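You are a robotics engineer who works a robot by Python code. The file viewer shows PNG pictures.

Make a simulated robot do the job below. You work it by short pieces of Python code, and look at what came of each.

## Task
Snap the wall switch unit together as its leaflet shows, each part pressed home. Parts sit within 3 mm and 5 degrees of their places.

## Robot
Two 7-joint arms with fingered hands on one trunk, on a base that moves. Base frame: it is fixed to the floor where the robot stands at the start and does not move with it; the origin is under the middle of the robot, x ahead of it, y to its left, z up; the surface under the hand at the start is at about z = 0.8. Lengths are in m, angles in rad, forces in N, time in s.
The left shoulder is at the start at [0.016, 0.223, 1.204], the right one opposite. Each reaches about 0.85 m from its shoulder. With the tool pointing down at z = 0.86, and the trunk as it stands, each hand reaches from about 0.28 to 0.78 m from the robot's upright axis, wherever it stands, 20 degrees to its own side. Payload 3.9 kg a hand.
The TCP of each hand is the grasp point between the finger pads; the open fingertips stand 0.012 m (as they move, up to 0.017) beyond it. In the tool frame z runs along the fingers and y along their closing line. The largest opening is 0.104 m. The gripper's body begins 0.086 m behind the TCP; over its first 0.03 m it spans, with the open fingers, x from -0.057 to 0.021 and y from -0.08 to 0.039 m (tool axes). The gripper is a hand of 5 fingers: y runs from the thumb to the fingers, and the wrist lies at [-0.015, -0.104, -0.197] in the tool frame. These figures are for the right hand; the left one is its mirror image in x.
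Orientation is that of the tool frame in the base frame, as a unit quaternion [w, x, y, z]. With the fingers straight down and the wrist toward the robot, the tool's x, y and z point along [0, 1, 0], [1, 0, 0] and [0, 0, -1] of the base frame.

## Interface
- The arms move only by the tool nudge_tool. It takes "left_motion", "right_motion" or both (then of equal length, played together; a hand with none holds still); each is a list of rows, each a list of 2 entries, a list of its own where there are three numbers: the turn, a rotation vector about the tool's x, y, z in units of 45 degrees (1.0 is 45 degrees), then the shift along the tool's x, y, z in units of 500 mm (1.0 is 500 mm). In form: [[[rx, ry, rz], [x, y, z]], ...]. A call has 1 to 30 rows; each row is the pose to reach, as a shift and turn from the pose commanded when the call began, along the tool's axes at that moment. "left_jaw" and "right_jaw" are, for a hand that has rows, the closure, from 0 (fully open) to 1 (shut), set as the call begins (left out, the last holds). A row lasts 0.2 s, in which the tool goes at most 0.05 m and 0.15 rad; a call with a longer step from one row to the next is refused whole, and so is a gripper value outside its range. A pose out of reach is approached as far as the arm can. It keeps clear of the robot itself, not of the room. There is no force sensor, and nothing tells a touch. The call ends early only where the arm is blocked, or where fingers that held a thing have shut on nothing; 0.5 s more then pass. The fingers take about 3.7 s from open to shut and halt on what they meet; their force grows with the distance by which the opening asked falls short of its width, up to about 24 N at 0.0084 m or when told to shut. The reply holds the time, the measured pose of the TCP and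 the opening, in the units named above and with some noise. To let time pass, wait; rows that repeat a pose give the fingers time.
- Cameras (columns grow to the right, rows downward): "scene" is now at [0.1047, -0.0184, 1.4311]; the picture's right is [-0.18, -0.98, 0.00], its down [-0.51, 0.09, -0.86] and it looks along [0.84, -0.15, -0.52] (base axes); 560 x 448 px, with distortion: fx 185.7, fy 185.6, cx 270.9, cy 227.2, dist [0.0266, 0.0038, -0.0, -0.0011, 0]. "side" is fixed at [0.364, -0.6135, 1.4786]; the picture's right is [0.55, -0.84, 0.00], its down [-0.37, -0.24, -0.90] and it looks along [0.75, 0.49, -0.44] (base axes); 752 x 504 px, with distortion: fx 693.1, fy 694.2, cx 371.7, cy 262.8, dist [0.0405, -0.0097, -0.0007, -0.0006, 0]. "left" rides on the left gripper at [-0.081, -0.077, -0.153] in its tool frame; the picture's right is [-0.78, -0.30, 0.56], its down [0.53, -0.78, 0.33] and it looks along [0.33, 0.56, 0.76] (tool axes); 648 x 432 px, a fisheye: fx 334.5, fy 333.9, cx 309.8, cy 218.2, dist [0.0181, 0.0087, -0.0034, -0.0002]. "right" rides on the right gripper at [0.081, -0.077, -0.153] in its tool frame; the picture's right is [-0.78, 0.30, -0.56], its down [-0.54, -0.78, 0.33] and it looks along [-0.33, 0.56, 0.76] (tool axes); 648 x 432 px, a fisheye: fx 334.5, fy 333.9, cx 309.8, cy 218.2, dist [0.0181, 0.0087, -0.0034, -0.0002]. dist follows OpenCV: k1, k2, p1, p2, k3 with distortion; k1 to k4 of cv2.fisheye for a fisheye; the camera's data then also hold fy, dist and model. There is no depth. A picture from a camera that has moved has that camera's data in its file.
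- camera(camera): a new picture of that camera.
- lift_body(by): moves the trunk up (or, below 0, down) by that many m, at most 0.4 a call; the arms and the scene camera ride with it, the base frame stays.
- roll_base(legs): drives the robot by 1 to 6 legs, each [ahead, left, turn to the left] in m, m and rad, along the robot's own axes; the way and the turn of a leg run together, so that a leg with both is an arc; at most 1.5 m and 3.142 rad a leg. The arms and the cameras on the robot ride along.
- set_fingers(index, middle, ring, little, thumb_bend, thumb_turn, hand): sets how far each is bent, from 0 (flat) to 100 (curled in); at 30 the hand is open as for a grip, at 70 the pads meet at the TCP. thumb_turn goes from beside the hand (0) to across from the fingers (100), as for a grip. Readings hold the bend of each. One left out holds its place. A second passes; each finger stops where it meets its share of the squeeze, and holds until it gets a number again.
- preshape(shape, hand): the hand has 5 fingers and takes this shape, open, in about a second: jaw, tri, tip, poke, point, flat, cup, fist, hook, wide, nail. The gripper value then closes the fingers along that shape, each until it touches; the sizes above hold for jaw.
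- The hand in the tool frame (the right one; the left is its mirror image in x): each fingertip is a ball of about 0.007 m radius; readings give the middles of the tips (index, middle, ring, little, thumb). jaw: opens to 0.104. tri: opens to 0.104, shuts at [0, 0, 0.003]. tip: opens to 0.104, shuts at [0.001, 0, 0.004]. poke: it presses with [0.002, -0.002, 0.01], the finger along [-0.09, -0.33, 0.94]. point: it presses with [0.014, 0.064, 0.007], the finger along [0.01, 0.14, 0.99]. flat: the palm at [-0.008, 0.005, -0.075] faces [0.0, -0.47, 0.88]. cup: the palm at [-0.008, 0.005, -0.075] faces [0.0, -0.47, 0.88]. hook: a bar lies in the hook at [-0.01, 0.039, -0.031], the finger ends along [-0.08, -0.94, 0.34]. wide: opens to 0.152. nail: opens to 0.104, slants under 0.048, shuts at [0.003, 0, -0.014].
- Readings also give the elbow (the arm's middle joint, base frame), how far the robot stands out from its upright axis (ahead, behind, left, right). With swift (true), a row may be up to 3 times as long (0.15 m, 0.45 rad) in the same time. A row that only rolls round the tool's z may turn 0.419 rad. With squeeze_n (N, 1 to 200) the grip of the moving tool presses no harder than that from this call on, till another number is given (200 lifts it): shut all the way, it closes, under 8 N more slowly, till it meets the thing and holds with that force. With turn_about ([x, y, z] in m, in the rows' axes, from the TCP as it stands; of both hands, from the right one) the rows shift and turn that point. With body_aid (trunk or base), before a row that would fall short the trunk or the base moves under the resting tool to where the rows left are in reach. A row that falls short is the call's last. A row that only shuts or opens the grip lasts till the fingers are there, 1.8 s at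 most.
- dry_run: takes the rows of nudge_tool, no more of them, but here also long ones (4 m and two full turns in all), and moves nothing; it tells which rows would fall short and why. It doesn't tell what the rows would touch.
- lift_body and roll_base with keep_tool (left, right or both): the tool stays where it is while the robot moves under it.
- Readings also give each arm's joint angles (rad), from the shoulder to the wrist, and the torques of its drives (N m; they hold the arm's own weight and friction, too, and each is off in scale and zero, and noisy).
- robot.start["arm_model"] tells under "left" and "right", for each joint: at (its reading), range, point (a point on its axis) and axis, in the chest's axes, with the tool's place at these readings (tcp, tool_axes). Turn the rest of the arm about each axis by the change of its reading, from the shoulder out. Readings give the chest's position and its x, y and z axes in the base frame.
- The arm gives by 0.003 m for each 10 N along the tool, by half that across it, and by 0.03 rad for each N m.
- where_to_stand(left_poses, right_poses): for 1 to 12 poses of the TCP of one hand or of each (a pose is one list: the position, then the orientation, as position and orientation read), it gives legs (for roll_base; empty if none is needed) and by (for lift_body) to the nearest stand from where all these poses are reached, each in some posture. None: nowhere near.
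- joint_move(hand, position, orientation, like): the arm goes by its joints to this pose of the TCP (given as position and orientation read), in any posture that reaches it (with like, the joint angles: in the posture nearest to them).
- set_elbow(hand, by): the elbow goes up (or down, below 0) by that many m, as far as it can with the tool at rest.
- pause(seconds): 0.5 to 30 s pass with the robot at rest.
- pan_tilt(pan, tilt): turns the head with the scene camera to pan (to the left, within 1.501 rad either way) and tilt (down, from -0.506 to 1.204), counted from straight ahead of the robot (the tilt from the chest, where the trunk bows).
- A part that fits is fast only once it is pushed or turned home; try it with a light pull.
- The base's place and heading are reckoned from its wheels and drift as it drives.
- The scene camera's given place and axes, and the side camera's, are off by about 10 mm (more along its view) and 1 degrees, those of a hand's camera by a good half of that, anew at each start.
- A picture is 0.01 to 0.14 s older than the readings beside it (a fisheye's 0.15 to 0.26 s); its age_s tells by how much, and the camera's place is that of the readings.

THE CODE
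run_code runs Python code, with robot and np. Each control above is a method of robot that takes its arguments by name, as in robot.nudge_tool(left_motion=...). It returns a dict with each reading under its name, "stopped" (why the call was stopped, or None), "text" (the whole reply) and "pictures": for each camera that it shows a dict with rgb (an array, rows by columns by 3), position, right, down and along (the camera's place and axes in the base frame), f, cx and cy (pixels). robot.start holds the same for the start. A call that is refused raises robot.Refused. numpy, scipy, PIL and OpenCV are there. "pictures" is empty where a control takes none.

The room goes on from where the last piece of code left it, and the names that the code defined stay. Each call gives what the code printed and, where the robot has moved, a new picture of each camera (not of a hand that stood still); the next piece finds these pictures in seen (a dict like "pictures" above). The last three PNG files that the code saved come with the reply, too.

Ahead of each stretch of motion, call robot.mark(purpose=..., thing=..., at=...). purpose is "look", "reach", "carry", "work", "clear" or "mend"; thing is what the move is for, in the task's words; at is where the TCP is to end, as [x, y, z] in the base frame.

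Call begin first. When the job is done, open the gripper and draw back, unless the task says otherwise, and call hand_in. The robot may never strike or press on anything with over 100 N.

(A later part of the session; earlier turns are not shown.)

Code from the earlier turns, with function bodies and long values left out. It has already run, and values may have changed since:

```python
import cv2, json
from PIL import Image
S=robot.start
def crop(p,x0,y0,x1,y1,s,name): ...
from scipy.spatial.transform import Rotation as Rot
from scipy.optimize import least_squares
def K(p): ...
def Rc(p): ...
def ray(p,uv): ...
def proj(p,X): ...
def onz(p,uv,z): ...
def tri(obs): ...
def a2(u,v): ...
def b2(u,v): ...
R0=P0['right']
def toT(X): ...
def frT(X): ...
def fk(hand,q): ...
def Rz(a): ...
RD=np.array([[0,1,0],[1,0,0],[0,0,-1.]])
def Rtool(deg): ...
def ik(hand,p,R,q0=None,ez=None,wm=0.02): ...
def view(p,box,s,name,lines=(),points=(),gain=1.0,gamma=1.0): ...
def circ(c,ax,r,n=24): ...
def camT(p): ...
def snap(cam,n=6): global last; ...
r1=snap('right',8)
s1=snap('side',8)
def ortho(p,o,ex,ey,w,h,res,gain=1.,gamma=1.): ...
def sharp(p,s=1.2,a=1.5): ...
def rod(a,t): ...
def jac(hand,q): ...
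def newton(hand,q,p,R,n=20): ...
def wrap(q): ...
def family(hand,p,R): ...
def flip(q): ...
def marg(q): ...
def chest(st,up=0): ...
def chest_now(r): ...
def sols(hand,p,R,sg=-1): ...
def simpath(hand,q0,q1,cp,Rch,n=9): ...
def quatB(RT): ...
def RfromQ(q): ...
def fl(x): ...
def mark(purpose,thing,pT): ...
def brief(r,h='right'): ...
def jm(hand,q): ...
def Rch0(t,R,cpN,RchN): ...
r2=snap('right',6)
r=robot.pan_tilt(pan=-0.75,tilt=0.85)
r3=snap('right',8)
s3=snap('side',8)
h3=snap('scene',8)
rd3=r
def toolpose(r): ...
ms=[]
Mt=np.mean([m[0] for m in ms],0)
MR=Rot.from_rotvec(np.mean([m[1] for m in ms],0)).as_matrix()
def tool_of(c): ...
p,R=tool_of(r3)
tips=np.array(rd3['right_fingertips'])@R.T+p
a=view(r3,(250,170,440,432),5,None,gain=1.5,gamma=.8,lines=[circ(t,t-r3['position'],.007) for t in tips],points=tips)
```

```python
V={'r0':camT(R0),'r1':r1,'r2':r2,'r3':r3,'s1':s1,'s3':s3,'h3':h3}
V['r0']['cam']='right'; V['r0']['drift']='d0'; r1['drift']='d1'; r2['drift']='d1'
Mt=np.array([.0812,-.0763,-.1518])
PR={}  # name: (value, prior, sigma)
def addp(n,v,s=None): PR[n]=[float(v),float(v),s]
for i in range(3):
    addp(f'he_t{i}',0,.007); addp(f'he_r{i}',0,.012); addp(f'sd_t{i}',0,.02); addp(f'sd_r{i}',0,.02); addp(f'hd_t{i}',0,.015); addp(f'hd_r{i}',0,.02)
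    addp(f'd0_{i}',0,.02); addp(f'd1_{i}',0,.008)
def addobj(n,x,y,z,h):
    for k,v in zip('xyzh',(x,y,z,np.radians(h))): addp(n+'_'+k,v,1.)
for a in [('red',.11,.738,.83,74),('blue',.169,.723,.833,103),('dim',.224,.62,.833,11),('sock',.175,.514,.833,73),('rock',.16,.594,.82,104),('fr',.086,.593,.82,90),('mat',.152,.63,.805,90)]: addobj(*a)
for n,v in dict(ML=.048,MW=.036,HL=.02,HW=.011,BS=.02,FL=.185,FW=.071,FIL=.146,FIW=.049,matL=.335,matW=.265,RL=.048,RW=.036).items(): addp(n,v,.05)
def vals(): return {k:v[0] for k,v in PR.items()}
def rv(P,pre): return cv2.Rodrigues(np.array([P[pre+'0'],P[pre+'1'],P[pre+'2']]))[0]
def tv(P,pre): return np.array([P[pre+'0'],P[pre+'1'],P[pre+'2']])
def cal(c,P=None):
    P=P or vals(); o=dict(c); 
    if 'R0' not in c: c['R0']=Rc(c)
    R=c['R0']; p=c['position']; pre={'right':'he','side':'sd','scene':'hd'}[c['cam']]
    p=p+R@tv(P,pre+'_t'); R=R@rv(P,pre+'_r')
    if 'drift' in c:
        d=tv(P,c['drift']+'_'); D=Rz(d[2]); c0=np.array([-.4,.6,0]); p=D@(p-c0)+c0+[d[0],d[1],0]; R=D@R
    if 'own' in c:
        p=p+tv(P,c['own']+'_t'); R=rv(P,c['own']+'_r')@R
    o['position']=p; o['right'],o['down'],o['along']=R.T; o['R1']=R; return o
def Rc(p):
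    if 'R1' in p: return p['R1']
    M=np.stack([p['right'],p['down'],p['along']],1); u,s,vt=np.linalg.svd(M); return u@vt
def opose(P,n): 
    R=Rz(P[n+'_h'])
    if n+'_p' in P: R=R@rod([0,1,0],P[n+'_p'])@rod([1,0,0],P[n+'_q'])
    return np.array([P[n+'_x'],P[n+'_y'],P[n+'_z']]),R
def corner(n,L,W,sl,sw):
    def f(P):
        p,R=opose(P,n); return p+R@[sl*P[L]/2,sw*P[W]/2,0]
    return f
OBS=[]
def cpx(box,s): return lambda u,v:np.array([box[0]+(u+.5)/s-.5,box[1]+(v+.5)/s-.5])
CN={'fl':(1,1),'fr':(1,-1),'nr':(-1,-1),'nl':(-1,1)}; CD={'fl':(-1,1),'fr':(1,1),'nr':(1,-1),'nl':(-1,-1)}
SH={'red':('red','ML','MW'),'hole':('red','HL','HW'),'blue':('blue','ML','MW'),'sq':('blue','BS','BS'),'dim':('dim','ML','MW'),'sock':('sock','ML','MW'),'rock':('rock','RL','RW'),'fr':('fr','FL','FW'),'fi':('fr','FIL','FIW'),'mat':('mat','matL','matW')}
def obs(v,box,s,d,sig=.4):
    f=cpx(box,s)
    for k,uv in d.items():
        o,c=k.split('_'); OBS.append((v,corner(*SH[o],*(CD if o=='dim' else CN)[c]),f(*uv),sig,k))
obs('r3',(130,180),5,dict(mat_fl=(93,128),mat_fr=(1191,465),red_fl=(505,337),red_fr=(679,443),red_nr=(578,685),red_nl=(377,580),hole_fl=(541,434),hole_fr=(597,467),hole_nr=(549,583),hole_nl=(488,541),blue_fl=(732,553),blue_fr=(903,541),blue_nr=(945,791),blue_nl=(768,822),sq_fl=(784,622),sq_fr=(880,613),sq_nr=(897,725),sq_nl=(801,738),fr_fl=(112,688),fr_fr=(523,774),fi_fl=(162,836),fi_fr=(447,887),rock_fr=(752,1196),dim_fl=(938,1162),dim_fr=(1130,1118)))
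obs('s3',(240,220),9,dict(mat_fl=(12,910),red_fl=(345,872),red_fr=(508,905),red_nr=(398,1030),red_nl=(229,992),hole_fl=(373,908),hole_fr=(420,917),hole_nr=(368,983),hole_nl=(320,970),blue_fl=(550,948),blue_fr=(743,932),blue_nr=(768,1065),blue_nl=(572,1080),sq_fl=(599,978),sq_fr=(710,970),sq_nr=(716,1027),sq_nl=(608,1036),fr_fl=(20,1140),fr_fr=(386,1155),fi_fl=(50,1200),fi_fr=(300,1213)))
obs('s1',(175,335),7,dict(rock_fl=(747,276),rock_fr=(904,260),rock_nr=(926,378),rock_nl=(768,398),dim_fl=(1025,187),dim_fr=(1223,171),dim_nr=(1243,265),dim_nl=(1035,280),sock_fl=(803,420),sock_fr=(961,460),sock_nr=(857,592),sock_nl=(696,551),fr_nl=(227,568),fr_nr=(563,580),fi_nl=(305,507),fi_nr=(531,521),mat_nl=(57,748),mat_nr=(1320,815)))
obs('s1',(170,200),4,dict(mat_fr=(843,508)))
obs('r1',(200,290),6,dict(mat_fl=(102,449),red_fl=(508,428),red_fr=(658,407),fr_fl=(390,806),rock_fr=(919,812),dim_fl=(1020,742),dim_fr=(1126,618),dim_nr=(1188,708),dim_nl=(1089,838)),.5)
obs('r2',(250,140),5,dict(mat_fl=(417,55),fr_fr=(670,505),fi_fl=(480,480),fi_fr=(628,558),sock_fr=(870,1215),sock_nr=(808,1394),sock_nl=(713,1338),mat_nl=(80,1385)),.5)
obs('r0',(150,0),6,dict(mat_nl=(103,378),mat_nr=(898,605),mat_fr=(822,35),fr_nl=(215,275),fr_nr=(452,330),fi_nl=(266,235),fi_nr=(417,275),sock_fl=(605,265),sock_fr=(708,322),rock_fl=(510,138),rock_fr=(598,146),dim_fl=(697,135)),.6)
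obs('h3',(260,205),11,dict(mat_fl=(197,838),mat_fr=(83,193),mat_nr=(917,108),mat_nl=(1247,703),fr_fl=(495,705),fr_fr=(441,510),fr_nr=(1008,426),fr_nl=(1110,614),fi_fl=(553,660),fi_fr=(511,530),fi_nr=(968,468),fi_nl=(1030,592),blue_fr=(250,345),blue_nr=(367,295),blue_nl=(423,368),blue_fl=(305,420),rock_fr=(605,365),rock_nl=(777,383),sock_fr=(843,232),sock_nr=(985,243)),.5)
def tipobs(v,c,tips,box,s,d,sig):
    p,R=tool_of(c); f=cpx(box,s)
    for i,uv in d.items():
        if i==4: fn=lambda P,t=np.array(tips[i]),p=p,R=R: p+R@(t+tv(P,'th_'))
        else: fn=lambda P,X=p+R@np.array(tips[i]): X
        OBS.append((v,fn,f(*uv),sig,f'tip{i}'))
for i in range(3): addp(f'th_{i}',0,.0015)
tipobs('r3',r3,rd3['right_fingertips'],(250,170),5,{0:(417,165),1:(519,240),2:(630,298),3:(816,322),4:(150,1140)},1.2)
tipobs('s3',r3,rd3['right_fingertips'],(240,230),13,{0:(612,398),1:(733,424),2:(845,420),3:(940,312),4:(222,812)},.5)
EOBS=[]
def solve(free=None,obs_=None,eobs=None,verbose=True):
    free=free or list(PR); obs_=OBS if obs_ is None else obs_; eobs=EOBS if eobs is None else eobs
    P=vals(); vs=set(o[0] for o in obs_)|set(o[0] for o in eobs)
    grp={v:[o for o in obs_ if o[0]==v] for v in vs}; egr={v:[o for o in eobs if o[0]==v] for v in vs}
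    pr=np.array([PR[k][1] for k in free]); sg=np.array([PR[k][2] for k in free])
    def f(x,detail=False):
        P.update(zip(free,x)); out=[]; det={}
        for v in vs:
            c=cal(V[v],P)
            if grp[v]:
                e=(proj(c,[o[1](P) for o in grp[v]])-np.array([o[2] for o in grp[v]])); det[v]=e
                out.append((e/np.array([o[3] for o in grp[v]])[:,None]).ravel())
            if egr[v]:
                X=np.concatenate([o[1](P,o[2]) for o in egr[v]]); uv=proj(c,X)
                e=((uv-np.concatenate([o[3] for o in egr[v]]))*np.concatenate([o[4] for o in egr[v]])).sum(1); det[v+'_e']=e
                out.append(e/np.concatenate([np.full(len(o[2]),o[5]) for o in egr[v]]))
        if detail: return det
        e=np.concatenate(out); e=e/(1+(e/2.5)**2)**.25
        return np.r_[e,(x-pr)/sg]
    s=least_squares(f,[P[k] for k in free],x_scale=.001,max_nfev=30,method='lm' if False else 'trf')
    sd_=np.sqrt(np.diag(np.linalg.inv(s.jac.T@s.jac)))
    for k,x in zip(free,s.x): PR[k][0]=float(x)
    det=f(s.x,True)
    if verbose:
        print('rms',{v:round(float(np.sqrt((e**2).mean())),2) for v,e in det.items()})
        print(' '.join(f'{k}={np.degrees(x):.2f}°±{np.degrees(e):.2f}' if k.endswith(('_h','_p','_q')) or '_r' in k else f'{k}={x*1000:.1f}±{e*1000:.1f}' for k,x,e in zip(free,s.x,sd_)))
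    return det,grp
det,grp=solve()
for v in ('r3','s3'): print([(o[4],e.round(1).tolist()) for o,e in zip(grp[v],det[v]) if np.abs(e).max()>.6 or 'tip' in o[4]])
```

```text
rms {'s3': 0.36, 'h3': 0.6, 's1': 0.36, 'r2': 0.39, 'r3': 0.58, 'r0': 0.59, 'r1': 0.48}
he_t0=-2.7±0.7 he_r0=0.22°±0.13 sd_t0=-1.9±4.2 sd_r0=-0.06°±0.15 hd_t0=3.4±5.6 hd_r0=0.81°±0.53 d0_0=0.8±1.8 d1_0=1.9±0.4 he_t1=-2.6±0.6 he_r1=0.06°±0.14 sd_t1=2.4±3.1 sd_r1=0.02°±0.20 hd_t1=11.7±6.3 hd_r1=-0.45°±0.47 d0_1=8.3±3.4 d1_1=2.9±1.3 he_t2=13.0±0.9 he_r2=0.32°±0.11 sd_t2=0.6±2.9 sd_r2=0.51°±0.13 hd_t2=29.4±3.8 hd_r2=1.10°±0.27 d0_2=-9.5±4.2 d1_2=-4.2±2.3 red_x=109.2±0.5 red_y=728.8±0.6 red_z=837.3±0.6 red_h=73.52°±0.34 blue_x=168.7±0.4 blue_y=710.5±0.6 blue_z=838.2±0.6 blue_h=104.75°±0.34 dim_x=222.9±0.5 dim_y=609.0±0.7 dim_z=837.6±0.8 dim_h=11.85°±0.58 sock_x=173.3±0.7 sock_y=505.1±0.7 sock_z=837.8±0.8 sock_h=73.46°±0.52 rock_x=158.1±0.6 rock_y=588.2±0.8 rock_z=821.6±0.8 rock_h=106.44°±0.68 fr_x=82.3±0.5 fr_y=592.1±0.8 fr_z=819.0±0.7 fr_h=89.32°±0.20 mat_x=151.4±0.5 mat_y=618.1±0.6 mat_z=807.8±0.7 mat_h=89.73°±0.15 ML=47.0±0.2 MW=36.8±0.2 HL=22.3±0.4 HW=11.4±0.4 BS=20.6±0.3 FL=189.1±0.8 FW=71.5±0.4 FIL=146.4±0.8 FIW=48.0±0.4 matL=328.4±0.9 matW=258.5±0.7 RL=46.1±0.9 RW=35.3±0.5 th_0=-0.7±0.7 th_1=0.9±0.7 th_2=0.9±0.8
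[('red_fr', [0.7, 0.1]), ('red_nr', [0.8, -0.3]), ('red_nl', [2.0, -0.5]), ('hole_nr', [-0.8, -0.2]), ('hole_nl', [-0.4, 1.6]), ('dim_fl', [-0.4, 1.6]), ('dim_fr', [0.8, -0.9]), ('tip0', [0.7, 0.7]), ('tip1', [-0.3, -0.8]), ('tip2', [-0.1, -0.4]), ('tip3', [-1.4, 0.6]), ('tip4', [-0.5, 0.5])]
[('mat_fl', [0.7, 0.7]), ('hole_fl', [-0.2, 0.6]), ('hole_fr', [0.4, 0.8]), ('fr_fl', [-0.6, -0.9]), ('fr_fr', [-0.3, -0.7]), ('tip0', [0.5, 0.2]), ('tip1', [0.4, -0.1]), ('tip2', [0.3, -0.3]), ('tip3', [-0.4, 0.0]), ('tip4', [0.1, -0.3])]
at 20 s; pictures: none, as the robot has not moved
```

```python
from scipy.ndimage import map_coordinates
for n,v in dict(FT=.009,RT=.007,BL=.041,BW=.031,FRT=.007,RKT=.006,matT=.005).items(): addp(n,v,.01)
def g(P,k): return k(P) if callable(k) else (P[k] if isinstance(k,str) else k)
# boxes: (object, L, W, ztop, zbottom, kind) in the object's frame (origin: middle of the top face)
BOX={}
for n in ('red','blue','dim','sock'):
    T='RT' if n=='red' else 'FT'; H='RH' if n=='red' else 'MH'
    BOX[n]=[('ML','MW',0.,lambda P,T=T:-P[T],'box'),('BL','BW',lambda P,T=T:-P[T],lambda P,H=H:-P[H],'body')]
addp('RH',.029,.01); addp('MH',.030,.01)
BOX['red'].append(('HL','HW',0.,0.,'rect')); BOX['blue'].append(('BS','BS',0.,0.,'rect'))
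BOX['rock']=[('RL','RW',0.,lambda P:-P['RKT'],'box')]
BOX['fr']=[('FL','FW',0.,lambda P:-P['FRT'],'box'),('FIL','FIW',0.,0.,'rect')]
BOX['mat']=[('matL','matW',0.,lambda P:-P['matT'],'box')]
def base(n): return n.split('@')[0]
def edgefn(n,b,a0,a1):
    def f(P,t):
        p,R=opose(P,n); L,W,zt,zb=[g(P,k) for k in b[:4]]
        off=g(P,b[5]) if len(b)>5 else 0.
        A=np.array([off+a0[0]*L/2,a0[1]*W/2,zt if a0[2] else zb]); B=np.array([off+a1[0]*L/2,a1[1]*W/2,zt if a1[2] else zb])
        return (A+np.outer(t,B-A))@R.T+p
    return f
def vis_edges(n,c,P):
    p,R=opose(P,n); e=R.T@(c['position']-p); out=[]
    for b in BOX[base(n)]:
        L,W,zt,zb=[g(P,k) for k in b[:4]]
        cs=[(1,1),(1,-1),(-1,-1),(-1,1)]; fv=[e[0]>L/2,e[1]<-W/2,e[0]<-L/2,e[1]>W/2]
        for i in range(4):
            a,bb=cs[i],cs[(i+1)%4]
            if b[4]!='body': out.append((edgefn(n,b,(*a,1),(*bb,1)),'crease' if (fv[i] and b[4]=='box') else 'sil',b))
            if b[4]!='rect':
                if fv[i]: out.append((edgefn(n,b,(*a,0),(*bb,0)),'sil',b))
                if fv[i]!=fv[i-1]: out.append((edgefn(n,b,(*a,0),(*a,1)),'sil',b))
    return out
def occluded(X,c,P,names):
    occ=np.zeros(len(X),bool)
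    for n in names:
        p,R=opose(P,n); o=(X-p)@R; d=R.T@(c['position']-p)-o
        for b in BOX[base(n)]:
            if b[4]=='rect': continue
            L,W,zt,zb=[g(P,k) for k in b[:4]]; lo=np.array([-L/2,-W/2,zb])+2e-4; hi=np.array([L/2,W/2,zt])-2e-4
            if base(n) in('mat','board'): continue
            t1=(lo-o)/d; t2=(hi-o)/d; tn=np.minimum(t1,t2).max(1); tf=np.maximum(t1,t2).min(1)
            occ|=(tn<tf)&(tf>0)
    return occ
def measure(v,names,occl=None,rng=2.5,sig=.5,step=3,ming=2.0,sep=3.0,crease=True):
    P=vals(); c=cal(V[v],P); im=V[v]['rgb'].astype(np.float32); out=[]; occl=occl or names
    mask=V[v].get('mask')
    E=[(n,f,kind,b) for n in names for f,kind,b in vis_edges(n,c,P)]
    dense=[]
    for n,f,kind,b in E:
        ln=np.linalg.norm(np.diff(proj(c,f(P,np.array([0,1.]))),axis=0)); X=f(P,np.linspace(0,1,int(ln)+2)); dense.append(proj(c,X)[~occluded(X,c,P,occl)])
    for j,(n,f,kind,b) in enumerate(E):
        if kind=='crease' and not crease: continue
        ln=np.linalg.norm(np.diff(proj(c,f(P,np.array([0,1.]))),axis=0))
        if ln<7: continue
        t=np.linspace(3/ln,1-3/ln,int(np.clip(ln/step,1,14))); X=f(P,t); uv=proj(c,X); tg_=proj(c,f(P,t+1e-3))-uv; tg_/=np.linalg.norm(tg_,axis=1)[:,None]; nn=tg_[:,::-1]*[1,-1]
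        ok=~occluded(X,c,P,occl)&(uv[:,0]>4)&(uv[:,1]>4)&(uv[:,0]<im.shape[1]-5)&(uv[:,1]<im.shape[0]-5)
        oth=[d for k,d in enumerate(dense) if k!=j and len(d) and (kind=='crease' or E[k][2]!='crease')]
        if oth: ok&=np.linalg.norm(uv[:,None]-np.concatenate(oth)[None],axis=2).min(1)>sep-.2
        if mask is not None: ok&=~mask[np.clip(uv[:,1].round().astype(int),0,im.shape[0]-1),np.clip(uv[:,0].round().astype(int),0,im.shape[1]-1)]
        s=np.arange(-rng-.5,rng+.51,.25); keep=[];m=[]
        for i in np.where(ok)[0]:
            G=uv[i]+s[:,None,None]*nn[i]+np.array([-1.5,-.5,.5,1.5])[None,:,None]*tg_[i]
            pr=cv2.remap(im,G[...,0].astype(np.float32),G[...,1].astype(np.float32),cv2.INTER_CUBIC).mean(1)
            gm=np.linalg.norm(pr[4:]-pr[:-4],axis=1); k=gm.argmax()
            if k==0 or k==len(gm)-1 or gm[k]<ming: continue
            w=np.clip(gm-.75*gm[k],0,None); w[np.abs(np.arange(len(gm))-k)>5]=0
            keep.append(i); m.append(uv[i]+nn[i]*(w@s[2:-2])/w.sum())
        if keep: out.append((v,f,t[keep],np.array(m),nn[keep],sig*(2 if kind=='crease' else 1),n))
    return out
def show(v,box,s,name,names,eobs=None,gain=1.5,gamma=.8,extra=(),points=()):
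    P=vals(); c=cal(V[v],P); img=view(c,box,s,None,gain=gain,gamma=gamma,lines=extra,points=points)
    for n in names:
        for f,kind,b in vis_edges(n,c,P):
            X=f(P,np.linspace(0,1,40)); u=(proj(c,X)-box[:2]+.5)*s-.5; ok=~occluded(X,c,P,names)
            for i in range(39):
                if ok[i] and ok[i+1]: cv2.line(img,tuple(np.round(u[i]*16).astype(int).tolist()),tuple(np.round(u[i+1]*16).astype(int).tolist()),(255,0,255),1,cv2.LINE_AA,4)
    for o in (EOBS if eobs is None else eobs):
        if o[0]==v:
            for u in (o[3]-box[:2]+.5)*s-.5: cv2.circle(img,(int(round(u[0])),int(round(u[1]))),2,(0,255,255),-1)
    if name: Image.fromarray(img).save(name)
    return img
def polymask(polys,shape=(432,648)):
    m=np.zeros(shape,np.uint8)
    for p in polys: cv2.fillPoly(m,[np.array(p,np.int32)],1)
    return m>0
OPENMASK=polymask([[(318,200),(335,175),(425,148),(470,150),(648,290),(648,432),(470,432),(465,362),(340,410),(305,416),(285,422),(260,416),(260,385),(290,360),(325,350),(365,295),(425,256),(375,244),(330,220)]])
for k in ('r0','r1','r2','r3'): V[k]['mask']=OPENMASK
ALL=['red','blue','dim','sock','rock','fr','mat']
OBS=[(o[0],o[1],o[2],o[3]*(1 if 'tip' in o[4] else 3),o[4]) for o in OBS]
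for it in range(2):
    EOBS=sum([measure(v,ALL,rng=3 if it==0 else 2) for v in ('r0','r1','r2','r3','s1')],[])
    solve(verbose=it==1)
show('r3',(130,195,390,432),5,'a.png',ALL); show('s1',(200,305,390,445),7,'b.png',ALL,gain=1.3);
```

```text
rms {'s3': 0.36, 'h3': 0.76, 'r3': 0.67, 'r3_e': 0.25, 'r1': 0.53, 'r1_e': 0.4, 'r2': 0.75, 'r2_e': 0.43, 'r0': 0.61, 'r0_e': 0.28, 's1': 0.68, 's1_e': 0.44}
he_t0=-3.0±0.5 he_r0=0.14°±0.06 sd_t0=-0.4±2.8 sd_r0=0.19°±0.10 hd_t0=1.1±8.7 hd_r0=0.20°±0.76 d0_0=1.2±1.3 d1_0=0.9±0.2 he_t1=-2.8±0.5 he_r1=0.14°±0.09 sd_t1=7.6±2.0 sd_r1=-0.05°±0.14 hd_t1=4.1±9.3 hd_r1=-0.33°±0.72 d0_1=12.1±1.5 d1_1=5.1±0.9 he_t2=13.5±0.8 he_r2=0.29°±0.07 sd_t2=2.2±1.8 sd_r2=0.67°±0.08 hd_t2=25.8±7.1 hd_r2=0.95°±0.53 d0_2=-11.5±2.1 d1_2=-8.6±1.5 red_x=108.9±0.4 red_y=728.5±0.5 red_z=838.1±0.5 red_h=73.78°±0.35 blue_x=168.6±0.4 blue_y=710.1±0.5 blue_z=838.7±0.5 blue_h=104.94°±0.30 dim_x=222.6±0.3 dim_y=608.5±0.6 dim_z=838.2±0.5 dim_h=12.28°±0.57 sock_x=172.5±0.5 sock_y=505.1±0.6 sock_z=837.7±0.5 sock_h=71.91°±0.52 rock_x=158.4±0.4 rock_y=585.2±0.7 rock_z=822.6±0.6 rock_h=106.42°±0.64 fr_x=83.2±0.4 fr_y=592.4±0.6 fr_z=818.8±0.5 fr_h=89.61°±0.14 mat_x=150.8±0.4 mat_y=617.3±0.6 mat_z=808.7±0.6 mat_h=89.70°±0.11 ML=46.8±0.2 MW=36.9±0.2 HL=22.4±0.3 HW=12.3±0.2 BS=20.3±0.2 FL=188.8±0.5 FW=71.3±0.2 FIL=146.6±0.4 FIW=47.6±0.2 matL=328.6±0.6 matW=258.4±0.4 RL=49.7±1.2 RW=35.5±0.4 th_0=-0.7±0.6 th_1=1.1±0.7 th_2=1.0±0.8 FT=9.8±0.2 RT=8.1±0.5 BL=41.4±0.4 BW=31.5±0.3 FRT=6.3±0.3 RKT=2.7±0.8 matT=2.0±0.5 RH=26.6±0.5 MH=27.7±0.3
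at 20 s; pictures: a.png, b.png
```

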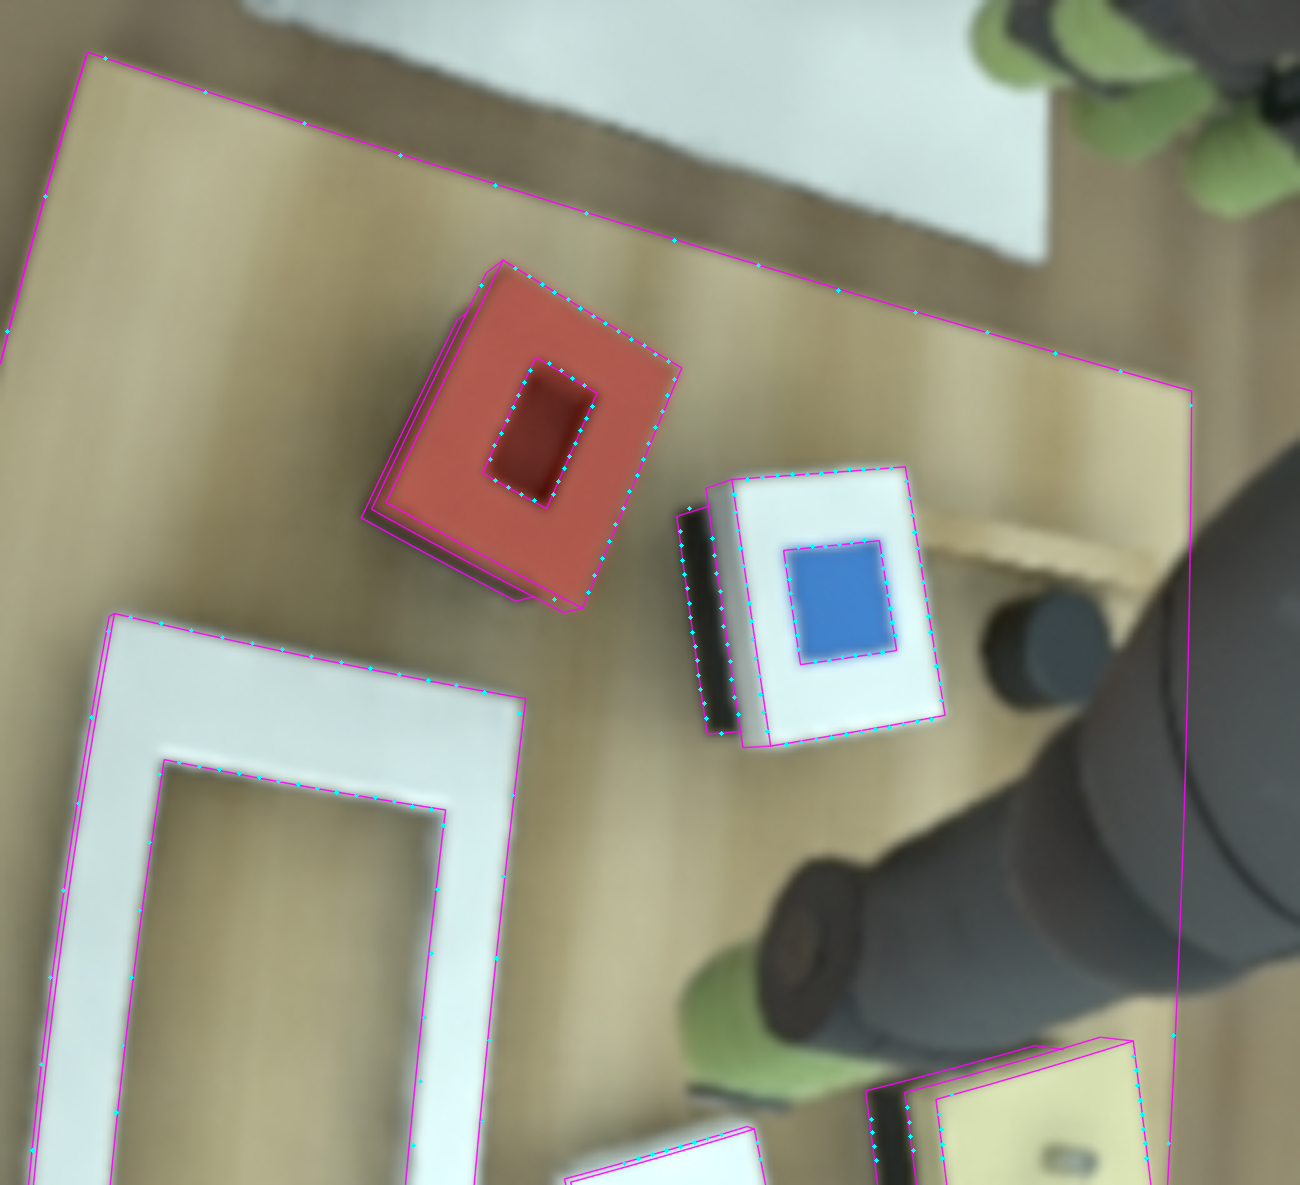

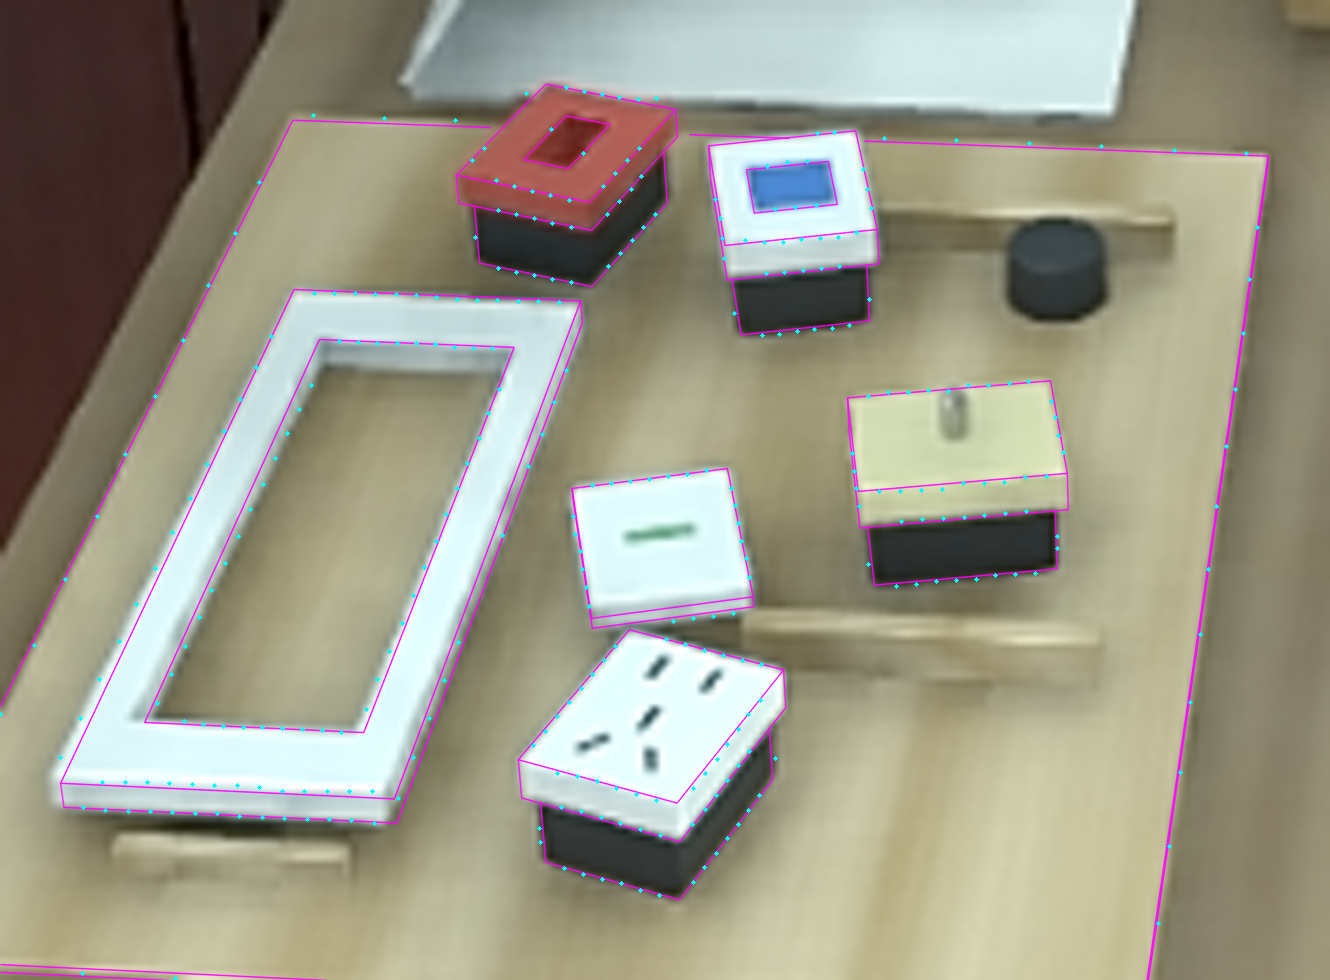

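```python
from scipy.interpolate import CubicSpline, PchipInterpolator
def cur():
    c=camT(robot.camera(camera='right')['pictures']['right']); return tool_of(c)
def mkrows(wps,start=None,vs=.035,ws=.12,nmin=1,ease=True):
    p0,R0_=start or cur()
    Q=[np.zeros(6)]+[np.r_[Rot.from_matrix(R0_.T@R).as_rotvec(),R0_.T@(np.array(p)-p0)] for p,R in wps]; Q=np.array(Q)
    def cost(d): return np.maximum(np.linalg.norm(d[:,:3],axis=1)/ws,np.linalg.norm(d[:,3:],axis=1)/vs)+1e-9
    u=np.r_[0,np.cumsum(cost(np.diff(Q,axis=0)))]
    D=PchipInterpolator(u,Q)(np.linspace(0,u[-1],400)); s=np.r_[0,np.cumsum(cost(np.diff(D,axis=0)))]
    n=max(nmin,int(np.ceil(s[-1])))
    while True:
        w=np.ones(n)
        if ease and n>=3: w[0]=.55; w[-1]=.4
        if ease and n>=6: w[-2]=.75
        if w.sum()>=s[-1]: break
        n+=1
    ss=np.cumsum(w)/w.sum()*s[-1]; Y=np.stack([np.interp(ss,s,D[:,k]) for k in range(6)],1)
    rows=[[fl(y[:3]/(np.pi/4)),fl(y[3:]/.5)] for y in Y]
    poses=[(p0+R0_@y[3:],R0_@Rot.from_rotvec(y[:3]).as_matrix()) for y in Y]
    return rows,poses
LOG=[]
def go(wps,jaw=None,sq=None,dry=True,**k):
    global r
    rows,poses=mkrows(wps,**k)
    if dry:
        d=robot.dry_run(right_motion=rows)
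        if 'every row is in reach' not in d['text']: print('DRY:',d['text']); return None
    a=dict(right_motion=rows)
    if jaw is not None: a['right_jaw']=jaw
    if sq is not None: a['squeeze_n']=sq
    r=robot.nudge_tool(**a); brief(r); p,R=cur()
    print('  rows',len(rows),'cam-tool',p,Rot.from_matrix(R@RD.T).as_euler('zyx',degrees=True).round(2),'err mm',((p-np.array(wps[-1][0]))*1000).round(1),'deg',np.degrees(Rot.from_matrix(R@wps[-1][1].T).as_rotvec()).round(2))
    LOG.append({k:v for k,v in r.items() if k!='pictures'}); return r
def shots(tag,n=6,cams=('right','side')):
    for cam in cams:
        c=snap(cam,n); c['rd']=LOG[-1] if LOG else None; V[{'right':'r','side':'s','scene':'h'}[cam]+tag]=c
def grasp_pose(n,dz,xo=-.002,flip_=0):
    P=vals(); p,_=opose(P,n); R=Rtool(np.degrees(P[n+'_h'])+flip_); return p-R@[xo,0,0]+[0,0,dz],R
gp=grasp_pose('red',.006); mark('reach','red switch module',gp[0])
r=robot.preshape(shape='tri',hand='right'); print(r['right_fingertips'],r['right_bend'])
go([grasp_pose('red',.032)],jaw=.38,vs=.02); print(r['right_fingertips'])
shots('4',cams=('right','side','scene'))
```

```text
[[0.0077, 0.0573, 0.0029], [-0.0091, 0.0589, 0.0048], [-0.0251, -0.0074, -0.053], [-0.0371, -0.0081, -0.0571], [0.0001, -0.0601, 0.0027]] [31.0, 30.0, 94.0, 93.0, 30.0, 97.0]
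t 22.4 stop None | right [0.1067 0.7275 0.8715] ypr [73.77 -0.02  0.26] w 0.0646 bend [45.0, 45.0, 95.0, 96.0, 45.0, 99.0] 
  q [1.018, 1.756, -1.595, 2.201, 1.529, -0.41, -0.358] elb [-0.035  0.4    1.226] tq [1.61, 9.12, 6.16, 1.16, 0.32, 1.07, 0.15] chest [-0.3528  0.8442  1.2063]
  rows 6 cam-tool [0.1064 0.7275 0.8725] [73.91 -0.12  0.18] err mm [-0.5 -1.6  2.4] deg [ 0.18 -0.12  0.14]
[[0.0093, 0.0383, 0.0047], [-0.0092, 0.0397, 0.0038], [-0.0255, -0.0067, -0.0546], [-0.0362, -0.0075, -0.0615], [-0.0009, -0.0404, 0.0034]]
at 22 s; pictures: scene, right, side
```

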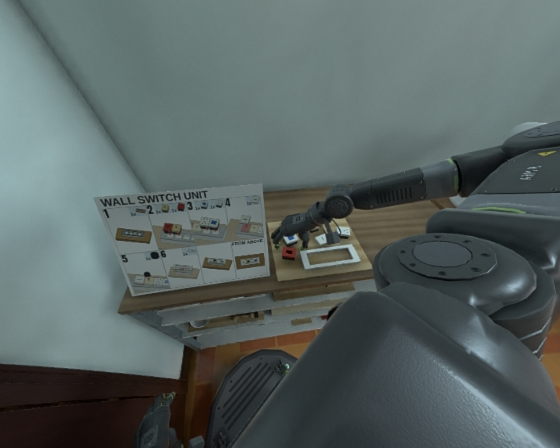

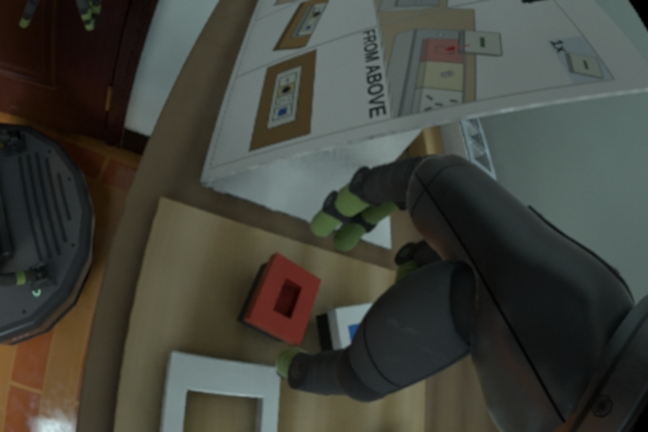

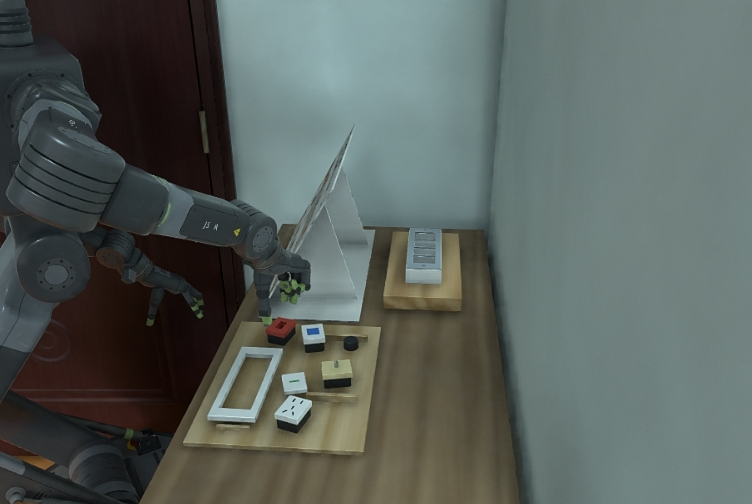

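```python
for n in ('fr','rock'): addp(n+'_p',0,.1); addp(n+'_q',0,.1)
def tipsW(v):
    c=V['r'+v[1:]]; p,R=tool_of(c); return np.array(c['rd']['right_fingertips'])@R.T+p
def tipcirc(v,r_=.0065): 
    c=cal(V[v]); return [circ(t,t-c['position'],r_) for t in tipsW(v)[[0,1,4]]]
V['r4']['mask']=polymask([[(304,225),(325,185),(360,160),(425,148),(470,150),(648,290),(648,432),(470,432),(465,362),(375,408),(290,396),(270,375),(275,343),(345,342),(365,295),(392,270),(385,228),(345,257),(312,243)]])
for it in range(2):
    EOBS=sum([measure(v,ALL,rng=3 if it==0 else 2) for v in ('r0','r1','r2','r3','r4','s1')],[])
    solve(verbose=it==1)
show('r4',(200,170,420,410),5,'a.png',ALL,extra=tipcirc('r4')); show('s4',(245,270,335,360),12,'b.png',ALL,gain=1.3,extra=tipcirc('s4'));
```

```text
rms {'s3': 0.39, 'r4_e': 0.36, 'h3': 0.48, 'r3': 0.8, 'r3_e': 0.32, 'r1': 0.54, 'r1_e': 0.35, 'r2': 0.68, 'r2_e': 0.24, 'r0': 0.73, 'r0_e': 0.37, 's1': 0.36, 's1_e': 0.44}
he_t0=-4.2±0.4 he_r0=0.44°±0.05 sd_t0=-10.5±2.6 sd_r0=-0.17°±0.10 hd_t0=-3.1±8.8 hd_r0=-0.02°±0.76 d0_0=-1.2±0.9 d1_0=0.5±0.2 he_t1=-2.3±0.5 he_r1=0.19°±0.04 sd_t1=-0.5±2.1 sd_r1=0.43°±0.13 hd_t1=2.3±9.3 hd_r1=-0.13°±0.72 d0_1=4.9±1.4 d1_1=2.7±0.8 he_t2=12.6±0.7 he_r2=0.57°±0.06 sd_t2=-7.1±1.7 sd_r2=0.52°±0.08 hd_t2=17.0±7.1 hd_r2=0.80°±0.53 d0_2=-12.0±2.1 d1_2=-5.5±1.4 red_x=108.0±0.4 red_y=730.3±0.5 red_z=836.1±0.5 red_h=73.21°±0.19 blue_x=167.7±0.4 blue_y=711.2±0.5 blue_z=837.5±0.5 blue_h=104.40°±0.25 dim_x=221.4±0.3 dim_y=609.9±0.6 dim_z=836.6±0.5 dim_h=12.42°±0.59 sock_x=170.6±0.5 sock_y=504.8±0.6 sock_z=837.0±0.5 sock_h=71.80°±0.49 rock_x=157.0±0.4 rock_y=585.1±0.9 rock_z=822.5±0.8 rock_h=106.12°±0.70 fr_x=81.2±0.4 fr_y=590.4±0.6 fr_z=819.3±0.5 fr_h=89.05°±0.11 mat_x=149.7±0.4 mat_y=617.6±0.6 mat_z=807.5±0.5 mat_h=89.51°±0.09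 ML=46.9±0.1 MW=37.1±0.1 HL=22.8±0.2 HW=12.7±0.1 BS=20.5±0.2 FL=196.2±0.6 FW=71.4±0.2 FIL=153.6±0.6 FIW=48.1±0.2 matL=331.4±0.5 matW=260.0±0.4 RL=51.3±1.8 RW=36.0±0.5 th_0=1.0±0.6 th_1=0.6±0.7 th_2=0.7±0.8 FT=9.8±0.2 RT=8.3±0.3 BL=42.1±0.2 BW=32.2±0.3 FRT=7.1±0.3 RKT=3.3±1.0 matT=1.3±0.5 RH=26.3±0.4 MH=27.2±0.2 fr_p=2.15°±0.18 fr_q=-0.73°±0.25 rock_p=1.92°±1.39 rock_q=2.55°±1.31
at 22 s; pictures: a.png, b.png
```

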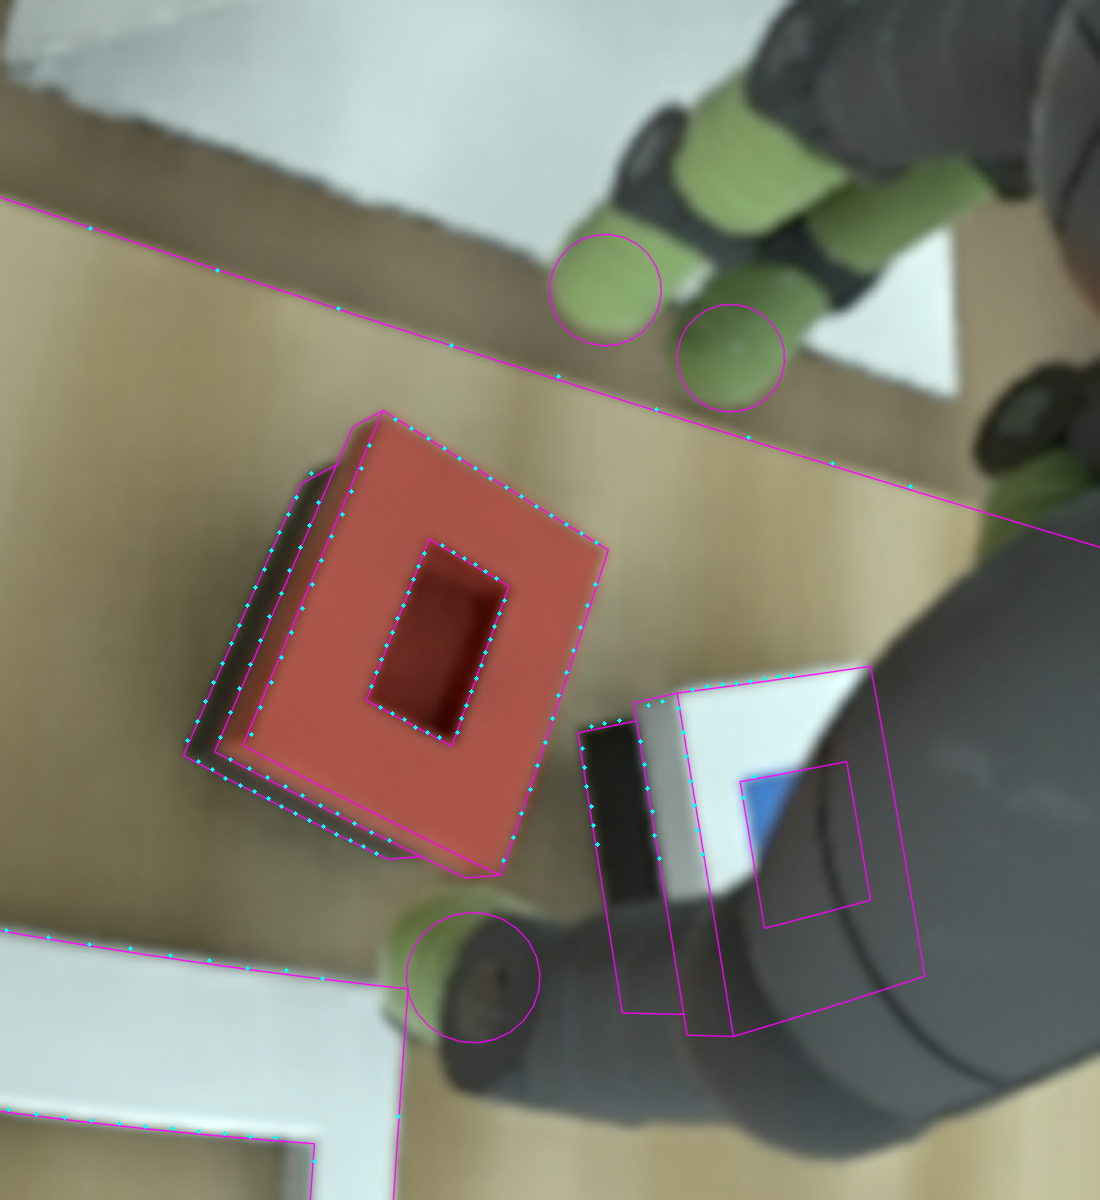

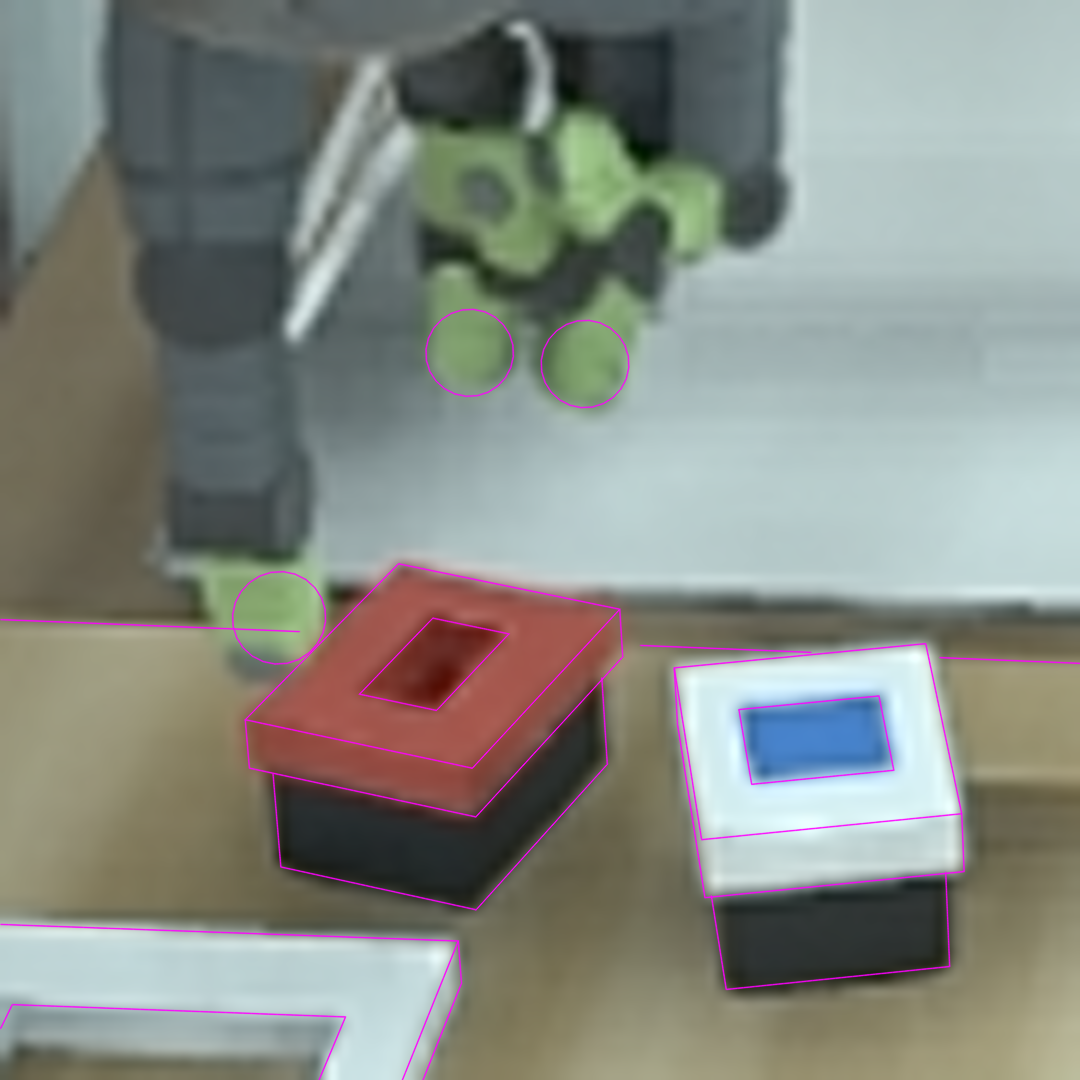

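```python
def own(v,st=.0007,sr=.002):
    V[v]['own']='o'+v
    for i in range(3): addp(f'o{v}_t{i}',0,st); addp(f'o{v}_r{i}',0,sr)
for v in ('r0','r1','r2','r3','r4'): own(v)
tipobs('r4',V['r4'],V['r4']['rd']['right_fingertips'],(200,170),5,{0:(606,284),1:(728,352)},.8)
tipobs('s4',V['r4'],V['r4']['rd']['right_fingertips'],(245,270),12,{0:(470,349),1:(583,364)},.4)
def solveq(free=None,showp=(),**k):
    det,_=solve(free,verbose=False,**k); P=vals()
    print('rms',{v:round(float(np.sqrt((e**2).mean())),2) for v,e in sorted(det.items())})
    print(' '.join(f'{k}={np.degrees(P[k]):.2f}°' if k.endswith(('_h','_p','_q')) or '_r' in k else f'{k}={P[k]*1000:.1f}' for k in P if k.startswith(tuple(showp))))
solveq(showp=('he_','red','blue','M','B','R','or3','or4'))
def true_tool(v):
    P=vals(); p,R=tool_of(V[v])
    if 'own' in V[v]:
        D=rv(P,V[v]['own']+'_r'); c=V[v]['position']; return c+tv(P,V[v]['own']+'_t')+D@(p-c),D@R
    return p,R
off=true_tool('r4')[0]-tool_of(V['r4'])[0]; print(off)
gp=grasp_pose('red',.0003,xo=0); gp=(gp[0]-off,gp[1])
go([gp],vs=.012)
shots('5')
V['r5']['mask']=V['r4']['mask']
show('r5',(240,180,420,400),5,'a.png',ALL,extra=tipcirc('r5')); show('s5',(245,280,325,360),12,'b.png',ALL,gain=1.3,extra=tipcirc('s5'));
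```

```text
rms {'h3': 0.42, 'r0': 0.66, 'r0_e': 0.24, 'r1': 0.48, 'r1_e': 0.32, 'r2': 0.68, 'r2_e': 0.2, 'r3': 0.7, 'r3_e': 0.21, 'r4': 0.52, 'r4_e': 0.27, 's1': 0.4, 's1_e': 0.42, 's3': 0.33, 's4': 0.24}
he_t0=-3.5 he_r0=0.17° he_t1=-2.5 he_r1=0.08° he_t2=11.9 he_r2=0.33° red_x=108.5 red_y=729.2 red_z=836.3 red_h=73.41° blue_x=168.7 blue_y=710.5 blue_z=837.3 blue_h=104.89° ML=47.0 MW=37.1 BS=20.5 RL=49.2 RW=36.1 RT=8.6 BL=42.3 BW=32.1 RKT=3.3 RH=26.9 MH=27.5 or3_t0=0.0 or3_r0=0.09° or3_t1=0.4 or3_r1=-0.06° or3_t2=-0.3 or3_r2=0.03° or4_t0=0.1 or4_r0=-0.00° or4_t1=-0.3 or4_r1=0.06° or4_t2=0.3 or4_r2=0.01°
[-0.0001 -0.0002  0.0002]
t 23.7 stop None | right [0.1099 0.729  0.8337] ypr [73.61  0.06 -0.15] w 0.0646 bend [45.0, 45.0, 95.0, 96.0, 45.0, 99.0] 
  q [0.965, 1.674, -1.648, 2.135, 1.396, -0.325, -0.264] elb [-0.014  0.408  1.211] tq [2.75, 9.96, 6.17, 1.83, 0.15, 1.06, 0.21] chest [-0.3525  0.8442  1.2063]
  rows 5 cam-tool [0.1095 0.7312 0.8333] [73.4   0.01 -0.16] err mm [ 0.9  1.8 -3. ] deg [-0.16  0.01 -0.  ]
at 24 s; pictures: scene, right, side, a.png, b.png
```

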